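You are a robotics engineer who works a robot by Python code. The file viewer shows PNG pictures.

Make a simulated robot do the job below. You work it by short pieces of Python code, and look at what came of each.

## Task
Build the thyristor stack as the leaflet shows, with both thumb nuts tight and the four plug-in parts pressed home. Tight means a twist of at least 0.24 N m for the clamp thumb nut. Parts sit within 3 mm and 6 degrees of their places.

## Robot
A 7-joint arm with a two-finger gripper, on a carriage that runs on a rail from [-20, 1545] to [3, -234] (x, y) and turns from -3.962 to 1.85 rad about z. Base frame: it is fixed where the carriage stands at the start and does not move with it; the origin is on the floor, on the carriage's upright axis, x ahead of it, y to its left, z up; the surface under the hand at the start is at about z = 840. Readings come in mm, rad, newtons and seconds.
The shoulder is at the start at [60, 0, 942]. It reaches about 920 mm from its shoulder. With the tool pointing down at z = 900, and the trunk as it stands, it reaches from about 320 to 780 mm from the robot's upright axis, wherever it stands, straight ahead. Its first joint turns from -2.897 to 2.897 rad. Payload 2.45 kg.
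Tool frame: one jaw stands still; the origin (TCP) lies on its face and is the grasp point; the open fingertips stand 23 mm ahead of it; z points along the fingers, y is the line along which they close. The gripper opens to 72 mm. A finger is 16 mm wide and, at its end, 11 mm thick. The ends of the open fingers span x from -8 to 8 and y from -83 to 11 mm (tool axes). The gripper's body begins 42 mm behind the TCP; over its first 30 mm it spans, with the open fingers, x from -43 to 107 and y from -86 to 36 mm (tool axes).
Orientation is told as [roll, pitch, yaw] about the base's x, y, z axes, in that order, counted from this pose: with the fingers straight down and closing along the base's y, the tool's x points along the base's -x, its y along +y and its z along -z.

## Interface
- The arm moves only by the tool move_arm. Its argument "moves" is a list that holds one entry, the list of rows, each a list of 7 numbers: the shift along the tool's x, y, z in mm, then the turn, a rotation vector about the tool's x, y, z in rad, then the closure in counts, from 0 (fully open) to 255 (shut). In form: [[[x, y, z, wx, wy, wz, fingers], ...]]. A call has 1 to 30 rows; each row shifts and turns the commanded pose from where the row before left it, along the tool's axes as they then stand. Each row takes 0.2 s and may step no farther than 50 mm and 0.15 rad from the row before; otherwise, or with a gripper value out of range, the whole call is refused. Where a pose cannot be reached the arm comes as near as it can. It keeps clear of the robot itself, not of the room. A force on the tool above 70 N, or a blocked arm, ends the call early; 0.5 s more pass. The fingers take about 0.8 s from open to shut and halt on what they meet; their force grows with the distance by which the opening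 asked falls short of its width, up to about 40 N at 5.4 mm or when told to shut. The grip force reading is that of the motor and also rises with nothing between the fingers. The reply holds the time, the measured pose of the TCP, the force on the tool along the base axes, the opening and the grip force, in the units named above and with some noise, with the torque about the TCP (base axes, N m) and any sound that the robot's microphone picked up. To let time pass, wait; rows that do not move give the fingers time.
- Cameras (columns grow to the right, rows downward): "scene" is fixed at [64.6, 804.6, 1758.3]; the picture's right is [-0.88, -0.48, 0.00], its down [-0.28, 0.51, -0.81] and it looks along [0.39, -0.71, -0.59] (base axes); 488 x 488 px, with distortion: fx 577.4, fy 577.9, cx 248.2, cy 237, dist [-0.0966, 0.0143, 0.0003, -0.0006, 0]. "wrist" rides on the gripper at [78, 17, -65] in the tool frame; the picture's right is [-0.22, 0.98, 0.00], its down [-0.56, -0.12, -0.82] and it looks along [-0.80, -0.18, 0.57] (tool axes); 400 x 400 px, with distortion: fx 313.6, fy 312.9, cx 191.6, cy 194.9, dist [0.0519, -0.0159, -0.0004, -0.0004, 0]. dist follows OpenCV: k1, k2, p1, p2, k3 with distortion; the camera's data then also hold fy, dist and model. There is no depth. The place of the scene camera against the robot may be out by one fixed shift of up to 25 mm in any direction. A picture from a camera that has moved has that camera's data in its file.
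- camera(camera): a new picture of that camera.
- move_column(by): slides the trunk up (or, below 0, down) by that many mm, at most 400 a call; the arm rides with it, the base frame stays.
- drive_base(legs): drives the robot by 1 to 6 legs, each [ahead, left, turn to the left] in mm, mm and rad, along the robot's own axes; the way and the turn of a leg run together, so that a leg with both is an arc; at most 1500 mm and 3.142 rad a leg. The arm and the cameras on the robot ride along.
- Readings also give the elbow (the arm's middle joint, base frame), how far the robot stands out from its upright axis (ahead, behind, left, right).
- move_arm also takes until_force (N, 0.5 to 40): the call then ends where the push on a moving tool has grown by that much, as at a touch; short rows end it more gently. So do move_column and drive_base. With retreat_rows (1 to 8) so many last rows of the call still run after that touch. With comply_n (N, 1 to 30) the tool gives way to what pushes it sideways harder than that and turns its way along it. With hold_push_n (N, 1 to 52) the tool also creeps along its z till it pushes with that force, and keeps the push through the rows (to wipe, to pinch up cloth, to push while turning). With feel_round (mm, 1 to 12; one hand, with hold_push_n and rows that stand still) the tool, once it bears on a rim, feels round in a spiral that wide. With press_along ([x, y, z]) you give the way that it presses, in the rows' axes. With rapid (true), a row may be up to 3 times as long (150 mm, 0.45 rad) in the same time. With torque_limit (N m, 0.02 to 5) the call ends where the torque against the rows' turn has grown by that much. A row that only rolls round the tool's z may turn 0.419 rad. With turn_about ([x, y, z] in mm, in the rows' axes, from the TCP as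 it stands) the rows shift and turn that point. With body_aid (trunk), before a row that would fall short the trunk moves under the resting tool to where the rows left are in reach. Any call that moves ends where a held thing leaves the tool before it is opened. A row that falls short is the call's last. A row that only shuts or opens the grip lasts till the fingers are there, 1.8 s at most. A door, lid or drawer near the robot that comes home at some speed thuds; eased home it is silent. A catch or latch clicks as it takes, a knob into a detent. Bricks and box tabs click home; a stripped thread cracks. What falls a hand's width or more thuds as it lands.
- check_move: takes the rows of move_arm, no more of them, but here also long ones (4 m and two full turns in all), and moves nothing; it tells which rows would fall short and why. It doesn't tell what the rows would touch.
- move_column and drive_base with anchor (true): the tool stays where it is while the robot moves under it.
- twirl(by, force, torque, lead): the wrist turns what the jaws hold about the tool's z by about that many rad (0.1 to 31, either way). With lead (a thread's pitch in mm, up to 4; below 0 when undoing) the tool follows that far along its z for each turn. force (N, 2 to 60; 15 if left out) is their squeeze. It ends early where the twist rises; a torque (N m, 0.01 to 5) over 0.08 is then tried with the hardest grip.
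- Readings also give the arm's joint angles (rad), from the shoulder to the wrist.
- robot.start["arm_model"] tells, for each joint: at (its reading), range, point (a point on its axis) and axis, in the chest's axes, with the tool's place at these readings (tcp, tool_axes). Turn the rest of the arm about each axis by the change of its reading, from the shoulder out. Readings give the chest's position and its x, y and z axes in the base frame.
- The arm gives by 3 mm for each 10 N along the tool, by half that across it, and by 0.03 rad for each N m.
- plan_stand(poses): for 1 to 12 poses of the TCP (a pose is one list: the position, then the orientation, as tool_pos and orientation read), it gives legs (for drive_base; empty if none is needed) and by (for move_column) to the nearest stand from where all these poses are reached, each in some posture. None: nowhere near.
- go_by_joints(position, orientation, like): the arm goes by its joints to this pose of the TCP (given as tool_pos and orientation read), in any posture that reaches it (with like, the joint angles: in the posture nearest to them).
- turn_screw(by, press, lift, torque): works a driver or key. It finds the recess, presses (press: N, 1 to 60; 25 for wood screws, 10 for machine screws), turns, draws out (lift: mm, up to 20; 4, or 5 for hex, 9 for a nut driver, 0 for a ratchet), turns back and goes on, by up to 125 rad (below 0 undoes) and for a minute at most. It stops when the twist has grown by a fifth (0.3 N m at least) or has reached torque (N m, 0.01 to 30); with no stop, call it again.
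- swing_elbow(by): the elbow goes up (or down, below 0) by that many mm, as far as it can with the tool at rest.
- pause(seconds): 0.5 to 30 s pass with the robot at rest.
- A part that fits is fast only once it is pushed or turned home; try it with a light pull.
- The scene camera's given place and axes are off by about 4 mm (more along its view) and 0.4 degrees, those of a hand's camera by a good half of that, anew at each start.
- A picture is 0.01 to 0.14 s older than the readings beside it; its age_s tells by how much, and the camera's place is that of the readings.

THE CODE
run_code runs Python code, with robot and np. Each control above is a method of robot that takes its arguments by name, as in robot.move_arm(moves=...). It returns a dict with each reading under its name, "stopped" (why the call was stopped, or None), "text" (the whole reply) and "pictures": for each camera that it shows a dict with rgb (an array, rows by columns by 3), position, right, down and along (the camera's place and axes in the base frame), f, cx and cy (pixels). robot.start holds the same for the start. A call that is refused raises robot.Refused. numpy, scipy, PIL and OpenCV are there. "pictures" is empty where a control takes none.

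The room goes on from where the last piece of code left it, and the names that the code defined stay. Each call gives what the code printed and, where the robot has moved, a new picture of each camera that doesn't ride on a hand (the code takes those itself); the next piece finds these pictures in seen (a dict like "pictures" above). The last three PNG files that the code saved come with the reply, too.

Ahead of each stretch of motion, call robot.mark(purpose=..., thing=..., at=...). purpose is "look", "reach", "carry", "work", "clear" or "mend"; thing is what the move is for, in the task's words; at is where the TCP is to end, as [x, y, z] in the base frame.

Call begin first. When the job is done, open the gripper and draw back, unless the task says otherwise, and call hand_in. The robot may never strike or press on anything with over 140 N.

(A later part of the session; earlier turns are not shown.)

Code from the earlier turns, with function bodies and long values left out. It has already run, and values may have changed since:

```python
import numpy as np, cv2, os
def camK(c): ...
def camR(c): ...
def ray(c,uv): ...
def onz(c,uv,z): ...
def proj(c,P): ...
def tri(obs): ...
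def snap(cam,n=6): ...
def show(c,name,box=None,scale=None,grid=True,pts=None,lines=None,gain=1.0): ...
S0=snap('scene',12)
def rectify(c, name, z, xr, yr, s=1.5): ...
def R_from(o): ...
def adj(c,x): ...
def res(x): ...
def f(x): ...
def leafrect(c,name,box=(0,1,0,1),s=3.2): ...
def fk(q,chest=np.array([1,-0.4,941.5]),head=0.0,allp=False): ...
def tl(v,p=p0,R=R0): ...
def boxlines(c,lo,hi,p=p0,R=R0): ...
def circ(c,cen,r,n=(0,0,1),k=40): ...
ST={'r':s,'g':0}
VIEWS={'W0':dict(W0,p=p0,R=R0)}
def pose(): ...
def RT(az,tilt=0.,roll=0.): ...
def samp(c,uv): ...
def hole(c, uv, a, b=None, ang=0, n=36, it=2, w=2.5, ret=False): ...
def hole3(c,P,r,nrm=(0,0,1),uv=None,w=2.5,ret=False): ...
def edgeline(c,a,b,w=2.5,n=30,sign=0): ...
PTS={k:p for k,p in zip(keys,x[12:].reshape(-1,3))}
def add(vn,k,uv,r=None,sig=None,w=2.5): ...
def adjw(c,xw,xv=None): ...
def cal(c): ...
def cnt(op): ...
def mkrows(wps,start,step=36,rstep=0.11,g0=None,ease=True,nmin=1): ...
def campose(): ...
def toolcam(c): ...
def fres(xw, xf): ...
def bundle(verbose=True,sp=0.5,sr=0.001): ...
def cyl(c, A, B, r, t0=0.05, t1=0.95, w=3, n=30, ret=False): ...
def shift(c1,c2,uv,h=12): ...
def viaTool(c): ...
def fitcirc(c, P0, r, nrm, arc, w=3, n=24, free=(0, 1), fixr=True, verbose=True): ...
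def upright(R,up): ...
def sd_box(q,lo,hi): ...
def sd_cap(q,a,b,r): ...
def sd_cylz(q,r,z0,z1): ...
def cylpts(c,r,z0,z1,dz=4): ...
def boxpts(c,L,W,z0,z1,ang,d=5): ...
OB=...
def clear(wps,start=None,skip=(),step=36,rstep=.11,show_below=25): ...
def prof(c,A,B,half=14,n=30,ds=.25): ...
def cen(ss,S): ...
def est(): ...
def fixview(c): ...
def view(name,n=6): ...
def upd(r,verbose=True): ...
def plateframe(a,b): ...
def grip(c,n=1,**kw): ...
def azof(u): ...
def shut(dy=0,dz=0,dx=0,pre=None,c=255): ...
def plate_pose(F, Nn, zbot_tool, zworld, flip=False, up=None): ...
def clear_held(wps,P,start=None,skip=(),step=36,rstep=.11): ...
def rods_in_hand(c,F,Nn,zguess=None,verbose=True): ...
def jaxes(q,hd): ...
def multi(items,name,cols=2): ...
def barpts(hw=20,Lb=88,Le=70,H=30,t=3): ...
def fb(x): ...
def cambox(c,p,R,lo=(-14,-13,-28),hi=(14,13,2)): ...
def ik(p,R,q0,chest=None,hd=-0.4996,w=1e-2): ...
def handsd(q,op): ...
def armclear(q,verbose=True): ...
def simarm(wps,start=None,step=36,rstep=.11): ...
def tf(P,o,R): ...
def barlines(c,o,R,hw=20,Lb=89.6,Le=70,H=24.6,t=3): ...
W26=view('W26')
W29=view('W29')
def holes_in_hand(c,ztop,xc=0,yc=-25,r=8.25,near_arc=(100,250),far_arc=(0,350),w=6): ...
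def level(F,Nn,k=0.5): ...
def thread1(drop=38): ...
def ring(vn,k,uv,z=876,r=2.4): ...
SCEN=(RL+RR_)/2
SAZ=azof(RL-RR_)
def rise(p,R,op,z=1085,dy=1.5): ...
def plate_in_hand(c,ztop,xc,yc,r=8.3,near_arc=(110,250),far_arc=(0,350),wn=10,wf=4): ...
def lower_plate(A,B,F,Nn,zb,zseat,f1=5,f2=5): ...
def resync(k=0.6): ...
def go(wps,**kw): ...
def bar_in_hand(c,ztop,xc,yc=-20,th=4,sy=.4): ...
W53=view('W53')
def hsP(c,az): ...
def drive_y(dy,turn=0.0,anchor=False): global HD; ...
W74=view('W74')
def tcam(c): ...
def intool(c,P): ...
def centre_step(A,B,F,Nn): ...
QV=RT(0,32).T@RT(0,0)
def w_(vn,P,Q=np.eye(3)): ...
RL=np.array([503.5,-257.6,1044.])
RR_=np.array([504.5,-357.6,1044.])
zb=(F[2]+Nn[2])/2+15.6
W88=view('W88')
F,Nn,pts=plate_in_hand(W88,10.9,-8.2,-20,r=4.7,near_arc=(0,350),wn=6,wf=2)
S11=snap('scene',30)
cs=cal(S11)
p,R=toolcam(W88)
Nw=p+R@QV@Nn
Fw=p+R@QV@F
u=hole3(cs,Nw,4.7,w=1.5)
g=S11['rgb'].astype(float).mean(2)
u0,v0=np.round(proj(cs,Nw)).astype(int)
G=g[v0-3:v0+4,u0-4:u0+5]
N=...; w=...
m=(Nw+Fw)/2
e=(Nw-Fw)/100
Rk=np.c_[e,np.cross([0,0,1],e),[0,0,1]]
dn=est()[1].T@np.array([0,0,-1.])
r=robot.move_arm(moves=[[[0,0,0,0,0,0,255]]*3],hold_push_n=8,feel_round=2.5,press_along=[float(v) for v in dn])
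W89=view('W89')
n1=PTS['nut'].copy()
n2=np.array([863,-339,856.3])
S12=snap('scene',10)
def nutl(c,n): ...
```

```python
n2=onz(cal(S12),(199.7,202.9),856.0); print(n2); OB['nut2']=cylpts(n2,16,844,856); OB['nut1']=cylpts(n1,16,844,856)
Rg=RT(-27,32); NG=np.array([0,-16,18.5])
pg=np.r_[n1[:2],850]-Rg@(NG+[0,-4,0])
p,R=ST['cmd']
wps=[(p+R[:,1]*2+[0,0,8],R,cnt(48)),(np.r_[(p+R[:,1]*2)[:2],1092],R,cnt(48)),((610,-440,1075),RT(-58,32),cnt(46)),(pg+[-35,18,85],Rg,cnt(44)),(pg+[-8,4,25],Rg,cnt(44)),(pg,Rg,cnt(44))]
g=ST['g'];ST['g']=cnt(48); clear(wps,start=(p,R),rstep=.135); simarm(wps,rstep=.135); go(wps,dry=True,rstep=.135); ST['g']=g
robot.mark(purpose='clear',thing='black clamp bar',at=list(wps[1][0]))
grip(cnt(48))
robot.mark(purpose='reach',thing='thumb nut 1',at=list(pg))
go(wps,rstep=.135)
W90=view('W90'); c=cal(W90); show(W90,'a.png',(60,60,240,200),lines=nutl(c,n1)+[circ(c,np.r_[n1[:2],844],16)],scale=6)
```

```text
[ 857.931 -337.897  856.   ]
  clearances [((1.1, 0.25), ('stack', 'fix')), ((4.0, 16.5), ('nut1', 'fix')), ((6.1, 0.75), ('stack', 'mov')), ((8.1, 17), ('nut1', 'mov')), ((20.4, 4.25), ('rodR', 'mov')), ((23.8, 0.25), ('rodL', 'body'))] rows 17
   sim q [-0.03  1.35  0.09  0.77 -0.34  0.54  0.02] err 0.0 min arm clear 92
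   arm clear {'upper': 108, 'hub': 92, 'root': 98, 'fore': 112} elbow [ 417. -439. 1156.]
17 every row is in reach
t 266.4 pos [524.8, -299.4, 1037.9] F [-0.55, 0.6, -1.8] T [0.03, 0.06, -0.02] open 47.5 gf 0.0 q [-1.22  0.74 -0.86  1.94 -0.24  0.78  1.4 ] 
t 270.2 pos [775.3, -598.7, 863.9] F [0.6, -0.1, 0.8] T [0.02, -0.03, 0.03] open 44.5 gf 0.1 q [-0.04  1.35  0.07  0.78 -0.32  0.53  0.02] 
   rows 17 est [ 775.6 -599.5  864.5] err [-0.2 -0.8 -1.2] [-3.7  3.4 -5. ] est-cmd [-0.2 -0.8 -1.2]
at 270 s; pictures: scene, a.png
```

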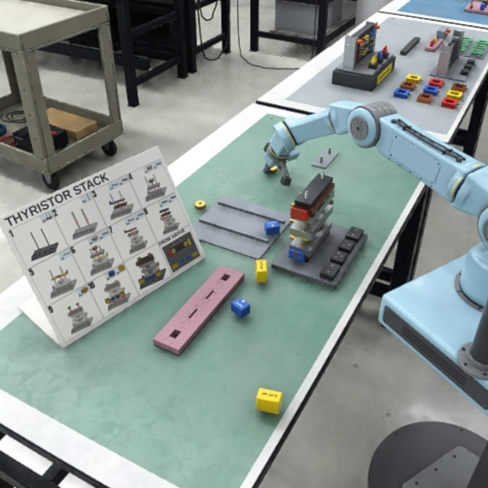

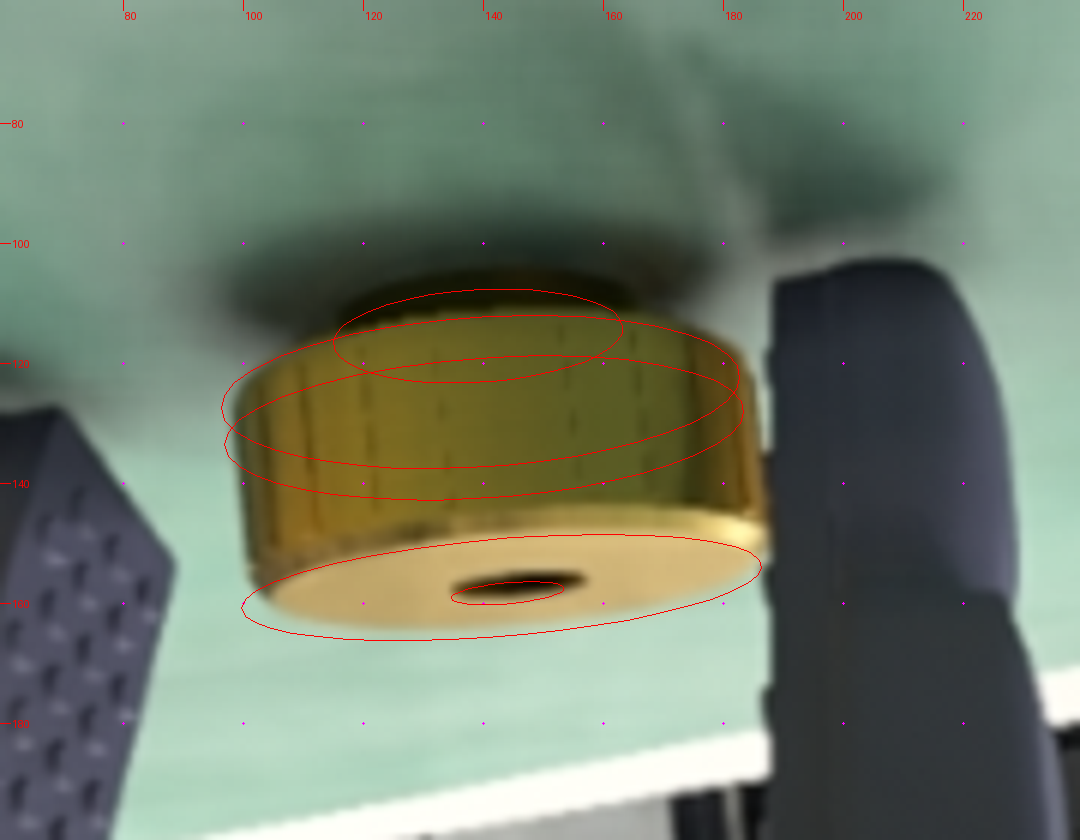

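```python
shut(dy=-2.0,pre=cnt(38))
p,R=ST['cmd']; del OB['nut1']
d=np.array([665-n1[0],-562-n1[1],0])
wps=[(p+d*0.08+[0,0,16],R),(p+d*0.5+[0,0,26],R),(p+d*0.95+[0,0,16],R),(p+d+[0,0,6],R)]
clear(wps)
robot.mark(purpose='carry',thing='thumb nut 1 (set down within upright reach)',at=list(p+d))
go(wps,step=30)
p,R=ST['cmd']
r=go([(p+[0,0,-12],R)],step=3,until_force=3)
W91=view('W91'); c=cal(W91)
p,R=toolcam(W91); print(p+R@NG)
show(W91,'a.png',(60,60,240,200),scale=5)
```

```text
t 271.1 pos [774.8, -601.4, 865.0] F [-1.1, -0.7, -0.2] T [-0.03, -0.02, -0.01] open 30.4 gf 39.6 q [-0.03  1.35  0.08  0.78 -0.32  0.53  0.  ] 
  clearances [] rows 5
t 272.9 pos [664.5, -541.9, 871.5] F [-0.8, -0.1, -0.6] T [-0.03, 0.03, -0.01] open 30.4 gf 40.0 q [-0.09  1.04 -0.04  1.54 -0.2   0.    0.25] 
   rows 6 est [ 664.7 -541.6  871.4] err [0.3 0.4 0.3] [-1.6  0.4  5.2] est-cmd [0.3 0.4 0.3]
t 274.4 pos [663.4, -543.1, 866.2] F [0.2, -0.4, 0.4] T [-0.02, 0.02, 0.02] open 30.4 gf 39.9 q [-0.09  1.05 -0.04  1.54 -0.19 -0.    0.25] STOP stopped in row 5: the force on the tool changed by as much as was asked; the commanded pose now lies on the row's line, as far along as the tool got
   rows 5 est [ 663.4 -542.4  865.9] err [-1.1 -0.6  6.6] [0.1 0.5 3.7] est-cmd [-1.1 -0.6  0. ]
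[ 664.886 -561.135  850.224]
at 274 s; pictures: scene, a.png
```

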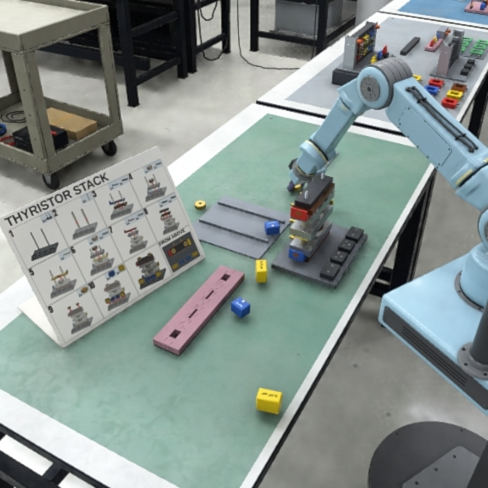

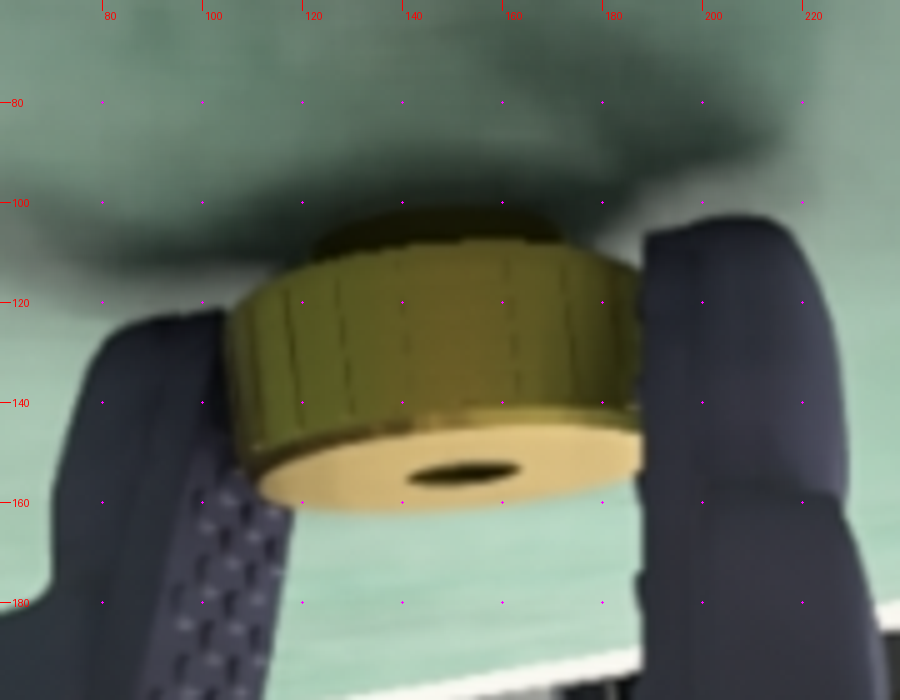

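```python
QV=np.eye(3)
def upright_round(nc,az):
    p,R=ST['cmd']; Rv=RT(az); pv=np.r_[nc[:2],845+23]+Rv[:,1]*19
    grip(cnt(40))
    Rm=RT(az,16); pm=np.r_[nc[:2],851]-Rm@[0,-19,18]
    go([(p+R[:,1]*2.5+[0,0,1],R),(pm,Rm),(pv,Rv)],rstep=.13)
    return Rv
p,R=toolcam(W91); nc=p+R@NG
robot.mark(purpose='reach',thing='thumb nut 1',at=list(nc+[7,14,18]))
Rv=upright_round(nc,-27)
W92=view('W92'); t=tcam(W92); zt=intool(W92,np.r_[nc[:2],856]); print(zt)
Ph,pts=fitcirc(t,zt,4.2,(0,0,-1),(0,350),w=6,fixr=False)
show(W92,'a.png',(60,80,240,220),scale=5,pts=pts,lines=[circ(t,Ph,15),circ(t,Ph+[0,0,1],16),circ(t,Ph+[0,0,12],16)])
```

```text
t 274.9 pos [663.5, -543.0, 866.2] F [0.3, -0.02, 0.28] T [0.0, 0.02, 0.01] open 40.5 gf 0.2 q [-0.09  1.05 -0.04  1.54 -0.19 -0.    0.25] 
t 276.5 pos [674.4, -543.9, 866.6] F [-1.0, -0.4, -0.2] T [-0.06, 0.05, -0.02] open 40.5 gf 0.0 q [-0.03  1.23  0.09  0.96 -0.41  1.12 -0.21] 
   rows 6 est [ 674.4 -544.2  866.7] err [ 0.9  0.  -1.3] [2.8 3.  1.1] est-cmd [ 0.9  0.  -1.3]
[  0.773 -19.441  10.728]
   circle [  0.57 -19.11  10.73] r 4.19 res 0.08
at 277 s; pictures: scene, a.png
```

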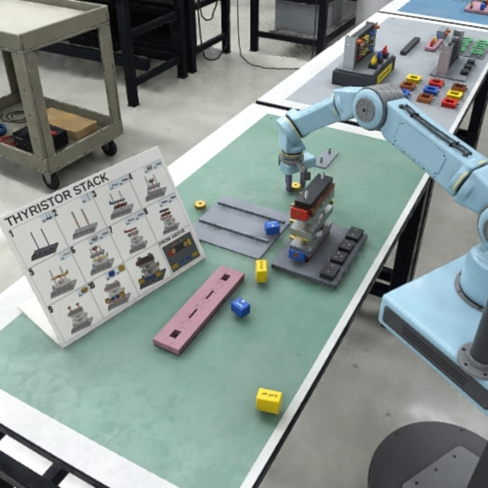

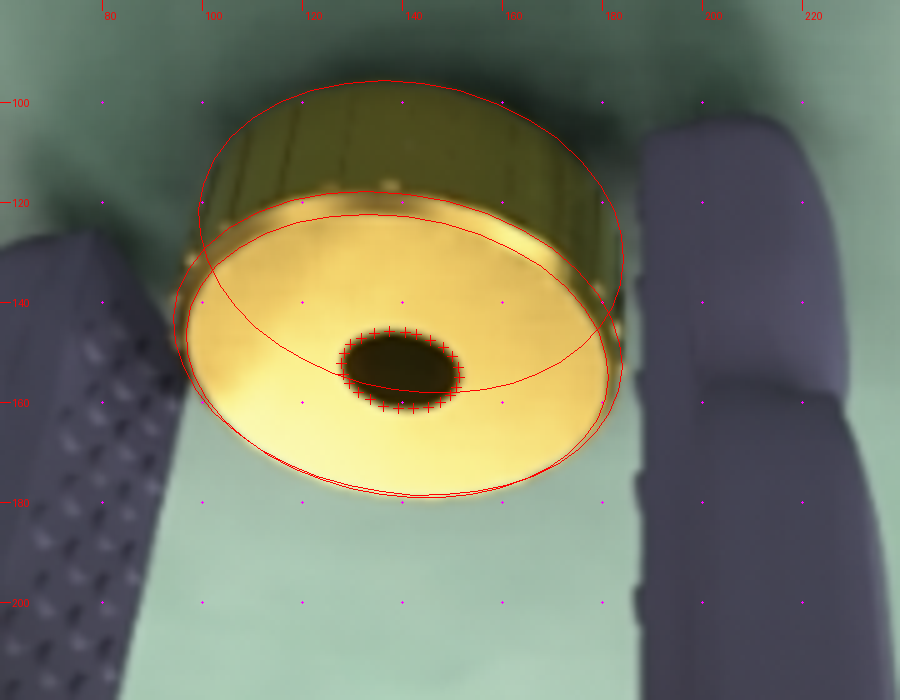

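```python
shut(dx=0.5,dy=-2.8,dz=-0.8,pre=cnt(36))
W93=view('W93'); zt=intool(W93,np.r_[nc[:2],856]); t=tcam(W93)
Ph,pts=fitcirc(t,(0,-15.5,zt[2]),4.2,(0,0,-1),(0,350),w=6,fixr=False)
NB=Ph+[0,0,16]
RL=np.array([503.6,-258.1,1044.]); RR_=np.array([504.6,-358.1,1044.])
Rv=RT(-27); ph=RR_+[0,0,24]-Rv@NB
p,R=ST['cmd']
wps=[(p+[-3,3,50],R),((600,-470,1060),Rv),(ph+[14,-18,16],Rv),(ph,Rv)]
clear(wps); simarm(wps)
robot.mark(purpose='carry',thing='thumb nut 1',at=list(ph-[0,0,25]))
go(wps)
W94=view('W94'); t=tcam(W94); Ph,pts=fitcirc(t,Ph,4.2,(0,0,-1),(0,350),w=4,fixr=False)
Pr=intool(W94,RR_); print(Pr); Pr2,pts2=fitcirc(t,Pr,3,(0,0,-1),(0,350),w=4,fixr=False)
show(W94,'a.png',(80,20,220,190),scale=6,pts=np.vstack([pts,pts2]))
```

```text
t 277.2 pos [672.4, -546.2, 866.7] F [-0.3, -0.9, 0.1] T [0.01, -0.05, 0.0] open 30.3 gf 39.9 q [-0.02  1.23  0.09  0.97 -0.41  1.12 -0.21] 
   circle [  0.33 -15.61  10.95] r 4.23 res 0.11
  clearances [] rows 12
   sim q [-0.21  0.41  0.14  1.89 -0.34  0.99  0.1 ] err 0.0 min arm clear 140
   arm clear {'upper': 370, 'hub': 438, 'root': 361, 'fore': 193} elbow [ 246. -312. 1463.]
t 280.0 pos [510.8, -344.9, 1095.2] F [-0.4, 0.2, -0.9] T [0.0, -0.02, 0.01] open 30.3 gf 39.7 q [-0.22  0.41  0.12  1.9  -0.32  0.98  0.09] 
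   rows 12 est [ 511.3 -344.5 1095.3] err [-0.7 -0.2  0.4] [ 1.5 -0.1 -1.4] est-cmd [-0.7 -0.2  0.4]
   circle [  0.32 -15.53  10.95] r 4.22 res 0.1
[ -0.212 -15.209  51.324]
   circle [ -0.9  -15.83  51.32] r 3.0 res 0.05
at 280 s; pictures: scene, a.png
```

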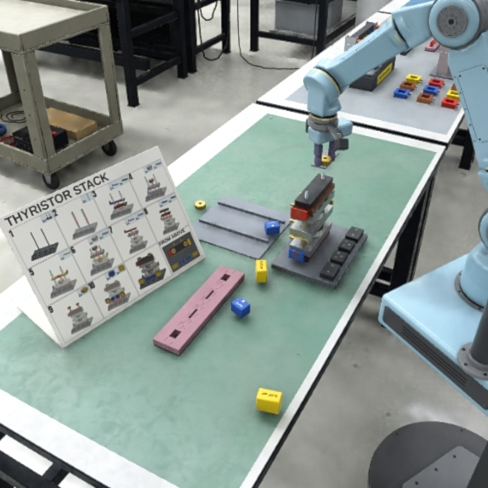

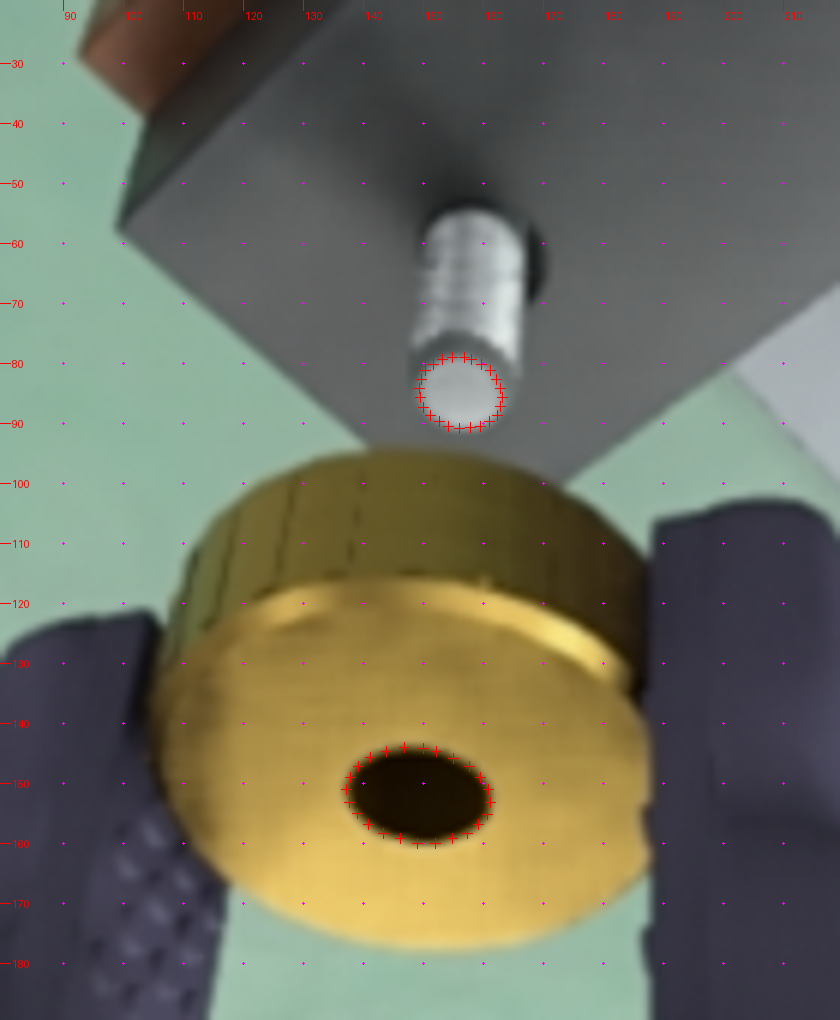

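```python
import inspect
view('W95')
show(cal('W95'),'/tmp/a.png',scale=3)
```

```text
at 280 s; pictures: a.png
```

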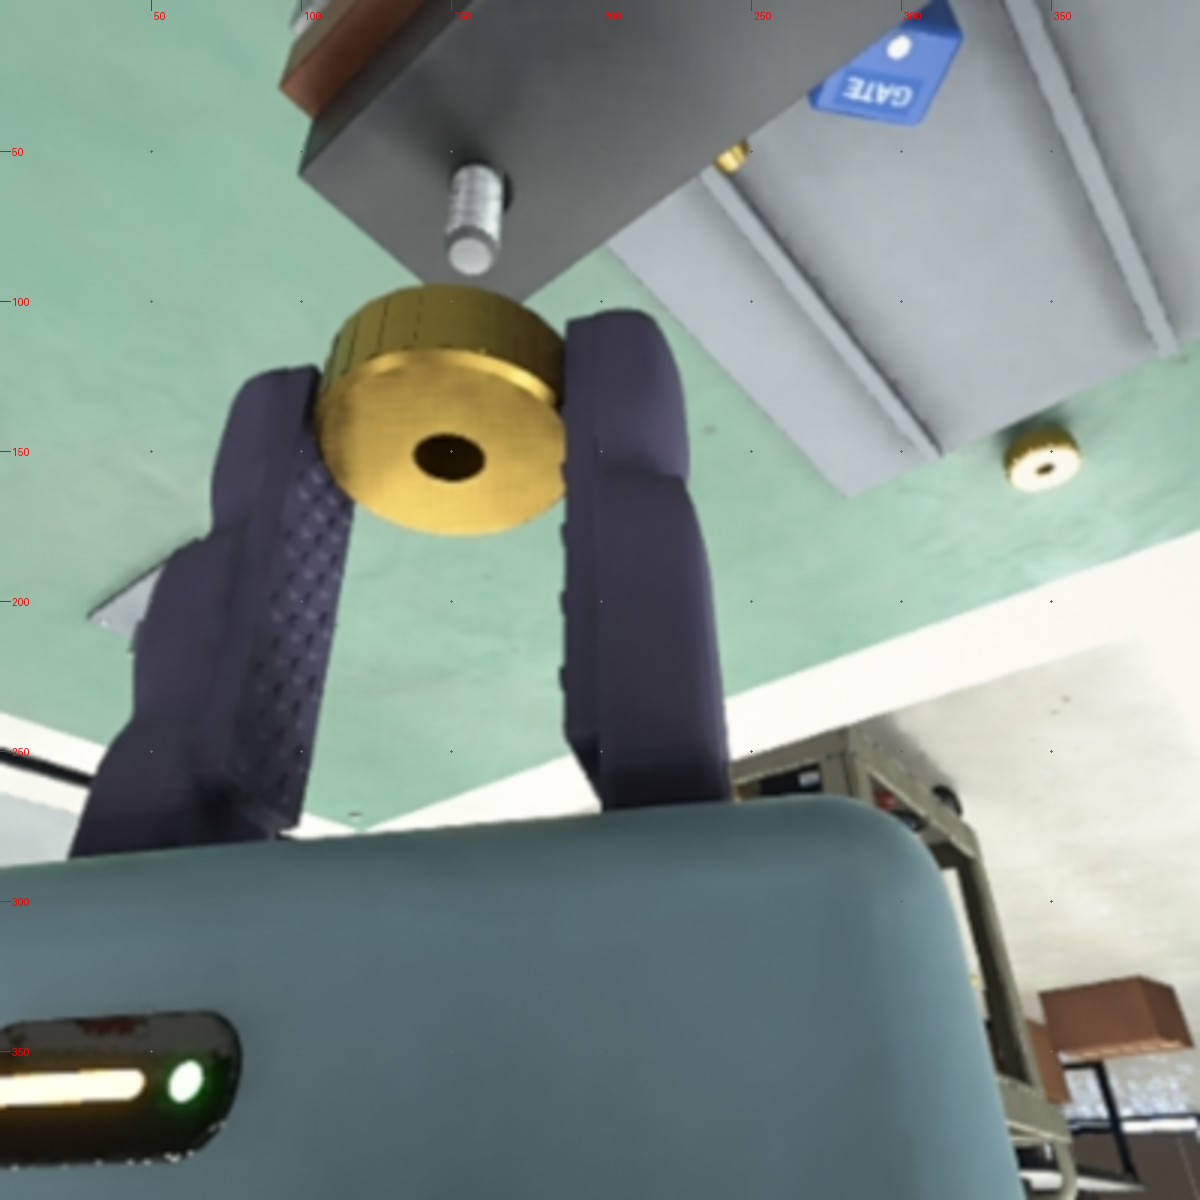

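```python
p,R=ST['cmd']
robot.mark(purpose='carry',thing='thumb nut',at=[512.5,-345.2,1068])
a=p+R@np.array([-1.2,-0.3,0])
r=go([(a+[0,0,-19],R)],step=20)
print(r['text'][:300])
view('W96')
show(cal('W96'),'/tmp/a.png',box=(80,20,240,200),scale=6)
```

```text
t 280.7 pos [512.0, -346.7, 1076.6] F [0.5, 1.0, -1.4] T [0.04, -0.03, -0.03] open 30.3 gf 40.0 q [-0.22  0.44  0.12  1.91 -0.31  0.92  0.11] 
   rows 1 est [ 512.6 -346.4 1076.4] err [ 0.1 -1.2  0.2] [ 1.3  0.  -0.5] est-cmd [ 0.1 -1.2  0.2]
time: 280.7
tool_pos: [512.0, -346.7, 1076.6]
orientation: [0.003, 0.002, -0.472]
contact_force: [0.5, 1.0, -1.4]
torque: [0.04, -0.03, -0.03]
opening: 30.3
grasp_force: 40.0
joint angles: [-0.22, 0.442, 0.12, 1.909, -0.314, 0.925, 0.106]
elbow: [256.8, -313.9, 1458.1]
joints allow a turn about the
at 281 s; pictures: scene, a.png
```

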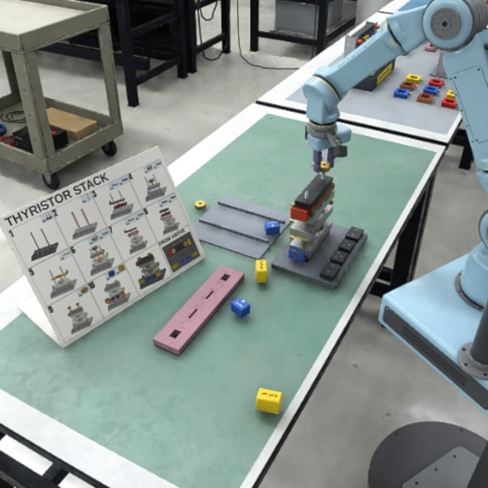

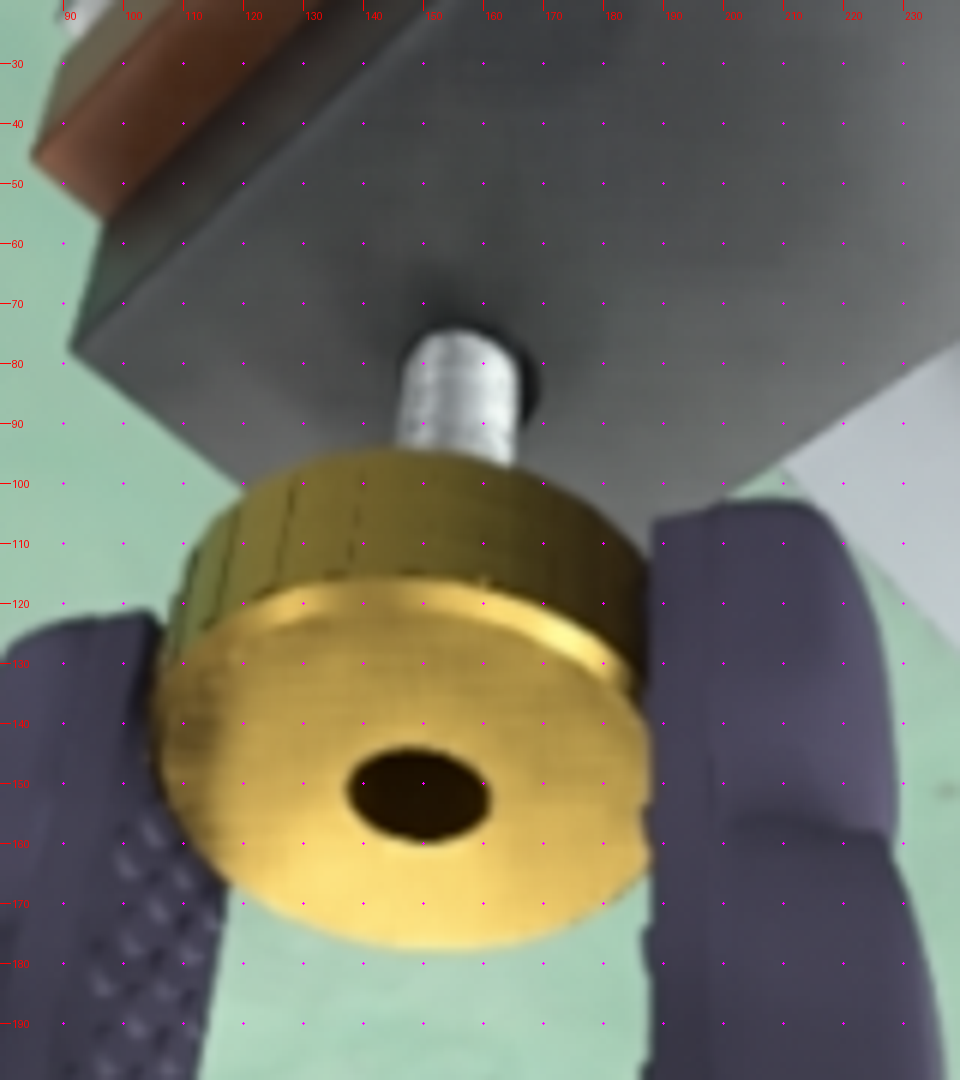

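```python
print('Ph',Ph,'Pr2',Pr2)
for n in ['W95','W96']:
    print(n,intool(n,RR_).round(2), intool(n,RR_-[0,0,17.4]).round(2))
c5=tcam(VIEWS['W95']); c6=tcam(VIEWS['W96'])
b5=Pr2+[0,0,17.4]; d=intool('W96',RR_)-intool('W95',RR_); b6=b5+d
print('pred tip',Pr2+d)
B5,p5=fitcirc(c5,b5,4.0,[0,0,-1],[-70,70],w=3)
B6,p6=fitcirc(c6,b6,4.0,[0,0,-1],[-70,70],w=3)
print('tip by base', Pr2+(B6-B5))
t=np.linspace(0,2*np.pi,40)
cc=lambda c,P,r: proj(c,P+np.c_[r*np.cos(t),r*np.sin(t),0*t])
multi([(c5,(130,40,190,100),9,dict(pts=p5[::4],lines=[cc(c5,b5,4),cc(c5,Pr2,3)])),(c6,(130,55,190,115),9,dict(pts=p6[::4],lines=[cc(c6,b6,4)]))],'/tmp/a.png')
```

```text
Ph [  0.323 -15.534  10.952] Pr2 [ -0.901 -15.834  51.324]
W95 [ -0.21 -15.21  51.32] [ -0.21 -15.23  68.72]
W96 [  1.82 -14.12  32.35] [  1.82 -14.14  49.75]
pred tip [  1.135 -14.745  32.354]
   circle [ -1.49 -16.05  68.72] r 4.0 res 0.1
   circle [  1.07 -15.05  49.75] r 4.0 res 0.09
tip by base [  1.659 -14.833  32.354]
at 281 s; pictures: a.png
```

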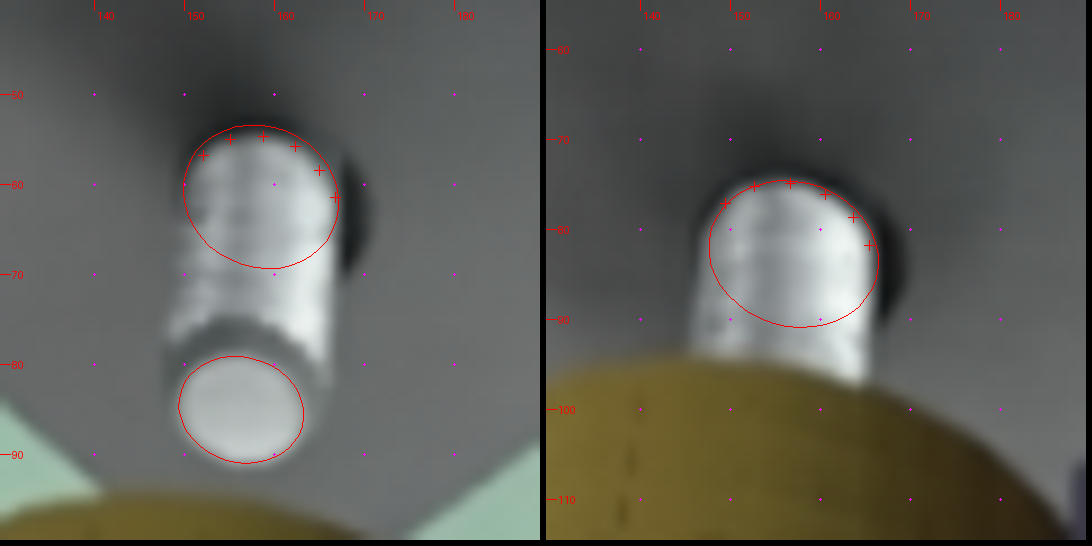

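```python
p,R=ST['cmd']; print(p)
r=upd(robot.move_arm(moves=[[[0.7,0.6,3,0,0,0,255],[0,0,2,0,0,0,255],[0,0,2,0,0,0,255],[0,0,2,0,0,0,255],[0,0,2,0,0,0,255],[0,0,2,0,0,0,255]]],until_force=5))
ST['cmd']=est(); print(ST['cmd'][0]); print(r['text'])
view('W97')
print(intool('W97',RR_).round(2))
show(cal('W97'),'/tmp/a.png',box=(80,20,240,200),scale=6)
```

```text
[ 512.613 -345.82  1076.259]
t 282.0 pos [512.2, -344.2, 1071.1] F [-0.9, 0.4, -0.8] T [0.02, 0.04, -0.03] open 30.3 gf 39.6 q [-0.22  0.45  0.12  1.92 -0.31  0.91  0.12] STOP stopped in row 4: the force on the tool changed by as much as was asked; the commanded pose now lies on the row's line, as far along as the tool got
[ 512.405 -344.28  1070.959]
time: 282.0
tool_pos: [512.2, -344.2, 1071.1]
orientation: [0.0, -0.001, -0.473]
contact_force: [-0.9, 0.4, -0.8]
torque: [0.02, 0.04, -0.03]
opening: 30.3
grasp_force: 39.6
joint angles: [-0.225, 0.45, 0.119, 1.916, -0.311, 0.908, 0.117]
elbow: [259.2, -312.3, 1455.0]
joints allow a turn about the tool's z of: [5.061, -3.665]
trunk travel left (down, up): [-590.0, 0.0]
robot x, y, heading: [2.9, -234.1, -0.495]
stands out: [561.0, 1078.0, 1793.0, 245.0]
chest position: [1.5, -232.3, 1106.5]
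chest axes: [[0.8785, -0.4777, -0.0001], [0.4777, 0.8785, 0.0], [0.0, -0.0001, 1.0]]
stopped in row 4: the force on the tool changed by as much as was asked; the commanded pose now lies on the row's line, as far along as the tool got
[  0.69 -15.87  26.95]
at 282 s; pictures: scene, a.png
```

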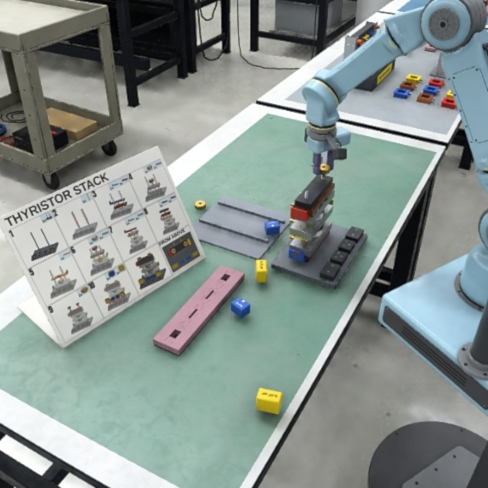

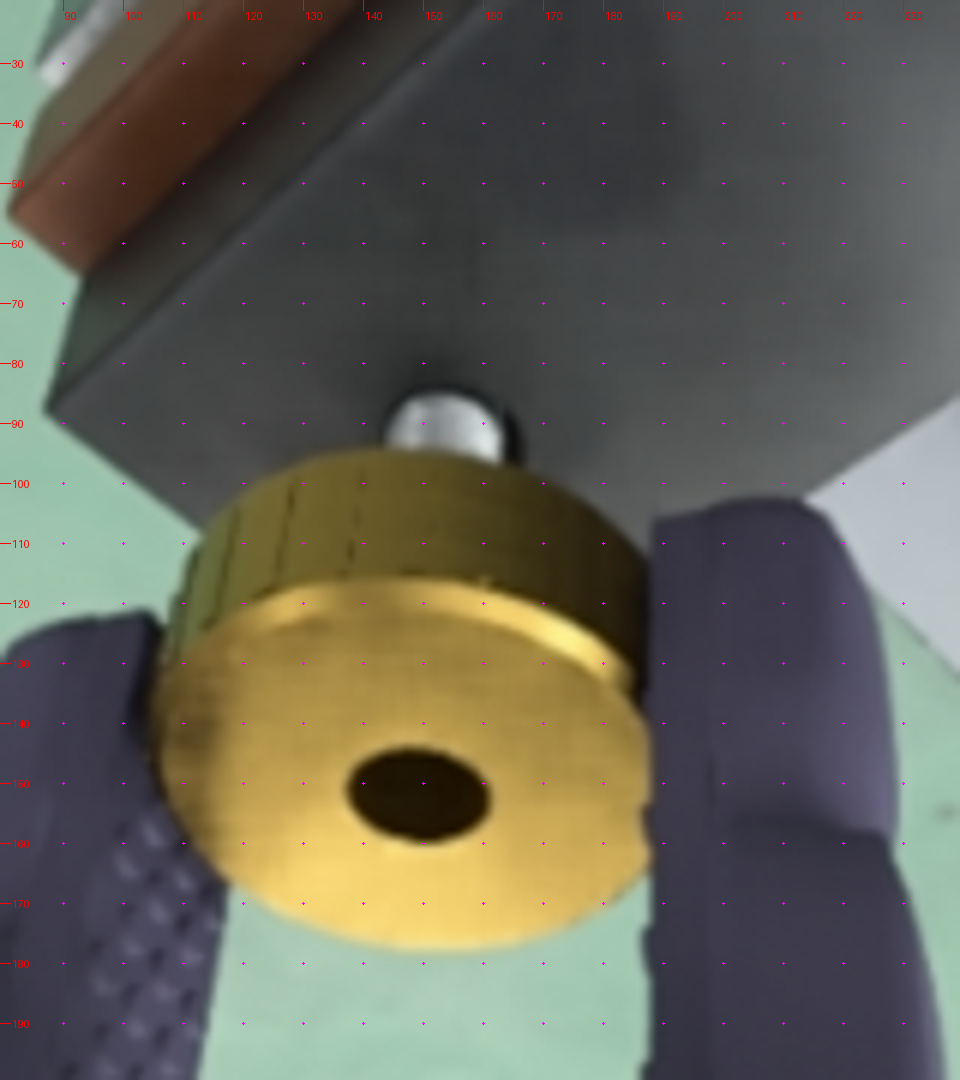

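```python
c7=tcam(VIEWS['W97']); d=intool('W97',RR_)-intool('W95',RR_); b7=b5+d
B7,p7=fitcirc(c7,b7,4.0,[0,0,-1],[-60,60],w=3)
print('pred tip',Pr2+d,'tip by base', Pr2+(B7-B5))
Ph7,ph=fitcirc(c7,Ph,4.2,[0,0,-1],[-180,180],w=2)
multi([(c7,(125,65,185,125),9,dict(pts=p7[::4],lines=[cc(c7,b7,4)])),(c7,(120,120,180,180),9,dict(pts=ph[::2],gain=2.2))],'/tmp/a.png')
```

```text
circle [  0.22 -16.19  44.35] r 4.0 res 0.0
pred tip [  0.005 -16.498  26.949] tip by base [  0.804 -15.973  26.949]
   circle [  0.31 -15.55  10.95] r 4.2 res 0.09
at 282 s; pictures: a.png
```

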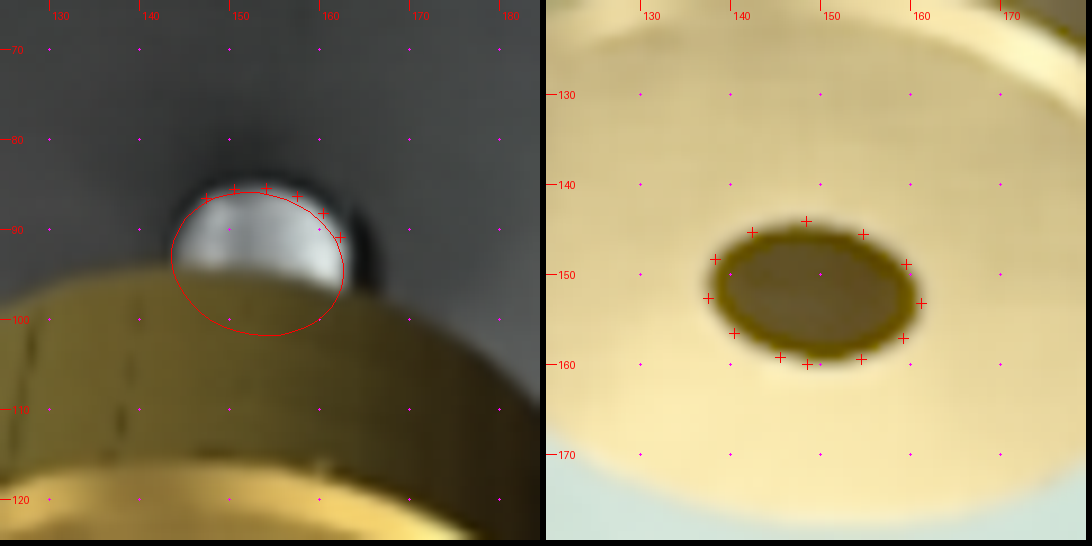

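```python
robot.mark(purpose='work',thing='thumb nut',at=[512.3,-344.3,1069])
rows=[[0.1,-0.4,0,0,0,0,255],[0,0,0,0,0,0,255],[0,0,0,0,0,0,255]]+[[0,0,0,0,0,0.14,255]]*27
try:
    r=upd(robot.move_arm(moves=[rows],hold_push_n=6,turn_about=[0.3,-15.5,27],torque_limit=0.2))
    print(r['text'])
except robot.Refused as e: print('refused',e)
ST['cmd']=est(); print(ST['cmd'][0])
view('W98')
print(intool('W98',RR_).round(2))
show(cal('W98'),'/tmp/a.png',box=(60,0,260,200),scale=5)
```

```text
t 290.0 pos [490.4, -364.6, 1058.3] F [-0.7, 1.2, 4.2] T [-0.01, 0.04, 0.07] open 30.4 gf 39.7 q [-1.    0.67 -1.04  1.99  0.45  1.08  3.03] 
time: 290.0
tool_pos: [490.4, -364.6, 1058.3]
orientation: [-0.004, 0.002, 2.032]
contact_force: [-0.7, 1.2, 4.2]
torque: [-0.01, 0.04, 0.07]
opening: 30.4
grasp_force: 39.7
joint angles: [-1.004, 0.667, -1.04, 1.991, 0.45, 1.075, 3.033]
elbow: [305.3, -160.3, 1411.7]
joints allow a turn about the tool's z of: [1.396, -6.283]
trunk travel left (down, up): [-590.0, 0.0]
robot x, y, heading: [2.9, -234.1, -0.495]
stands out: [571.0, 1078.0, 1793.0, 245.0]
chest position: [1.2, -232.0, 1106.6]
chest axes: [[0.8785, -0.4778, 0.0003], [0.4778, 0.8785, 0.0], [-0.0003, 0.0002, 1.0]]
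[ 490.568 -364.358 1057.933]
[  0.62 -15.28  14.01]
at 290 s; pictures: scene, a.png
```

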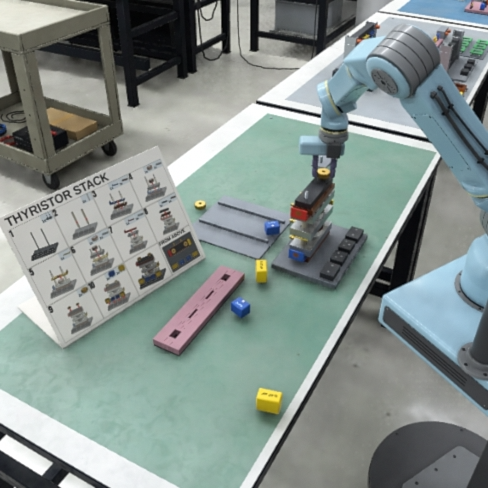

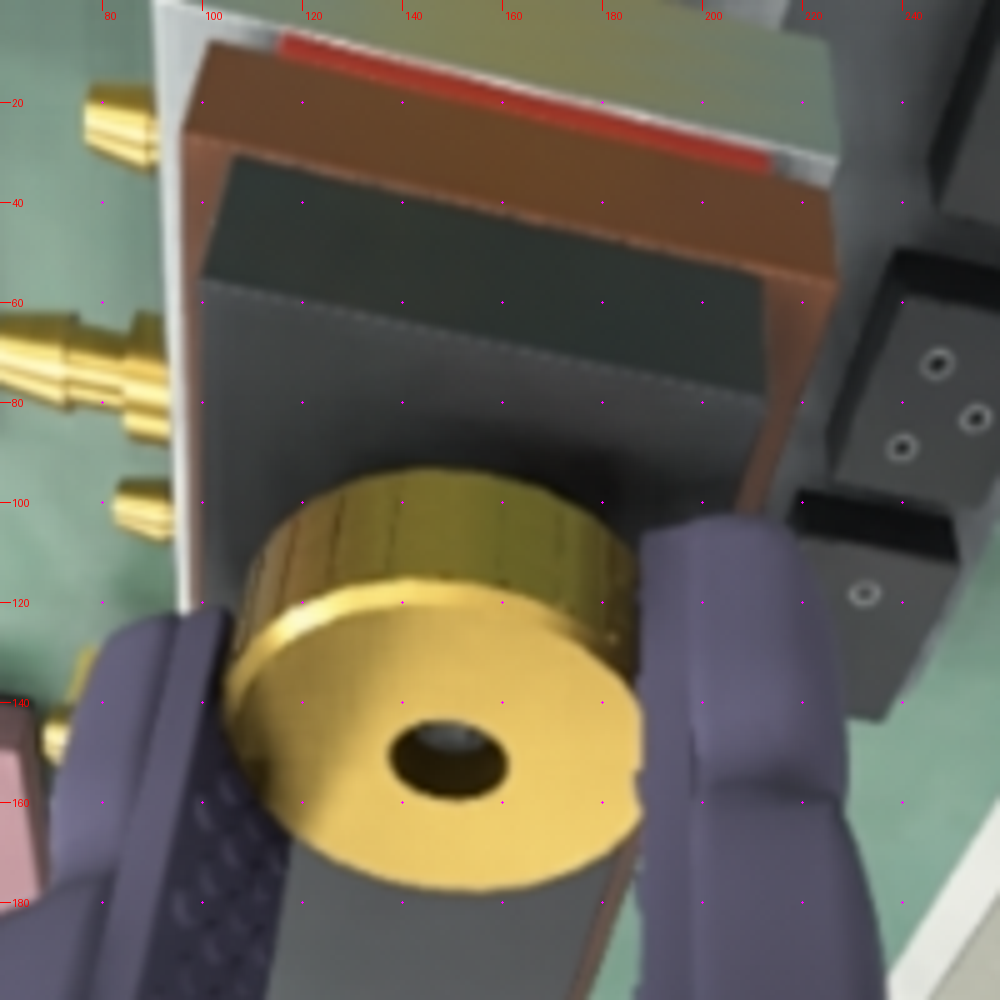

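```python
robot.mark(purpose='work',thing='thumb nut',at=[490.5,-364.4,1053.6])
try:
    r=upd(robot.twirl(by=28,lead=1.25))
    print(r['text'])
except robot.Refused as e: print('refused',e)
ST['cmd']=est(); ST['g']=cnt(ST['r']['opening']); print(ST['cmd'][0])
view('W99')
print(intool('W99',RR_).round(2))
show(cal('W99'),'/tmp/a.png',scale=3)
```

```text
t 310.9 pos [479.3, -358.2, 1054.7] F [-1.01, 0.07, -0.18] T [-0.01, 0.05, 0.01] open 0.1 gf 31.8 q [-1.04  1.66 -2.05  2.01  0.14  2.83  3.02] STOP the grip shut on nothing
   extra {'fingers rolled': 1.065, 'strokes': 2}
time: 310.9
tool_pos: [479.3, -358.2, 1054.7]
orientation: [0.026, 0.025, 0.508]
contact_force: [-0.6, -0.3, 0.7]
mean force: [-1.01, 0.07, -0.18]
torque: [-0.01, 0.05, 0.01]
opening: 0.1
grasp_force: 31.8
joint angles: [-1.045, 1.662, -2.047, 2.011, 0.141, 2.827, 3.021]
elbow: [420.3, -81.4, 1084.1]
trunk travel left (down, up): [-588.0, 2.0]
robot x, y, heading: [2.9, -234.1, -0.495]
stands out: [559.0, 1078.0, 1793.0, 245.0]
chest position: [2.4, -230.7, 1103.7]
chest axes: [[0.8785, -0.4777, 0.0001], [0.4777, 0.8785, 0.0], [-0.0001, 0.0, 1.0]]
fingers rolled: 1.065
strokes: 2
stopped: the grip shut on nothing
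[ 479.381 -358.313 1054.613]
[-22.39 -12.36   9.74]
at 311 s; pictures: scene, a.png
```

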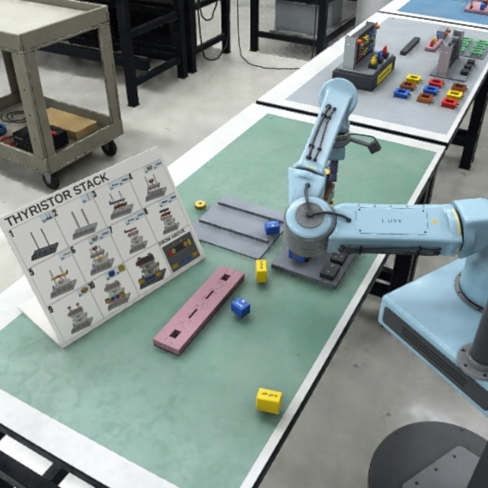

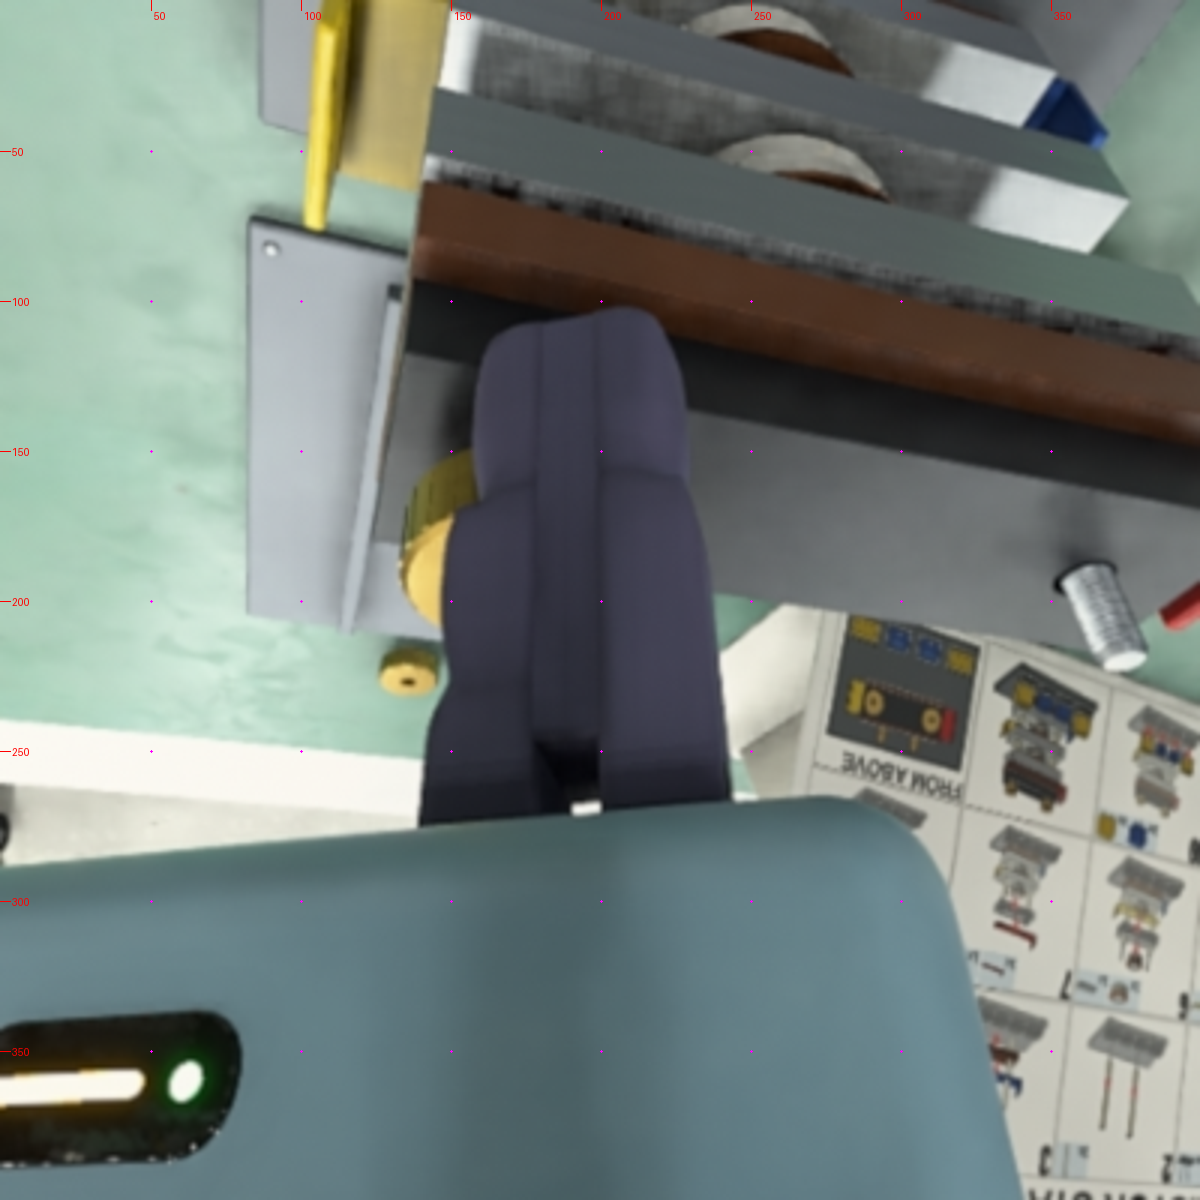

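```python
am=robot.start['arm_model']
print(am)
s=snap('scene',6); VIEWS['S13']=s
show(cal('S13'),'/tmp/a.png',box=(240,70,420,300),scale=5)
```

```text
{'at': [0.96045, 0.37786, 0.03683, 1.4118, -0.49532, 1.6146, -1.40482], 'range': [[-2.86234, 2.86234], [-1.46608, 2.05949], [-2.56563, 2.56563], [0.03491, 2.56563], [-2.86234, 2.86234], [-2.86234, 2.86234], [-3.00197, 3.00197]], 'point': [[60.0, 0.0, -168.4], [60.0, 0.0, 0.0], [85.7, -36.8, 113.2], [167.4, -151.0, 363.1], [233.0, -238.7, 378.0], [362.8, -410.3, 330.2], [362.8, -410.3, 260.2]], 'axis': [[0.0, 0.0, -1.0], [0.8194, 0.5732, 0.0], [0.2115, -0.3023, 0.9295], [0.7993, 0.6008, 0.0136], [0.5889, -0.7785, -0.2169], [0.8542, 0.143, -0.4999], [0.0004, -0.0002, -1.0]], 'slides': [False, False, False, False, False, False, False], 'tcp': [362.9, -410.3, 148.6], 'tool_axes': [[-1.0, 0.0, -0.0004], [0.0, 1.0, -0.0002], [0.0004, -0.0002, -1.0]]}
at 311 s; pictures: a.png
```

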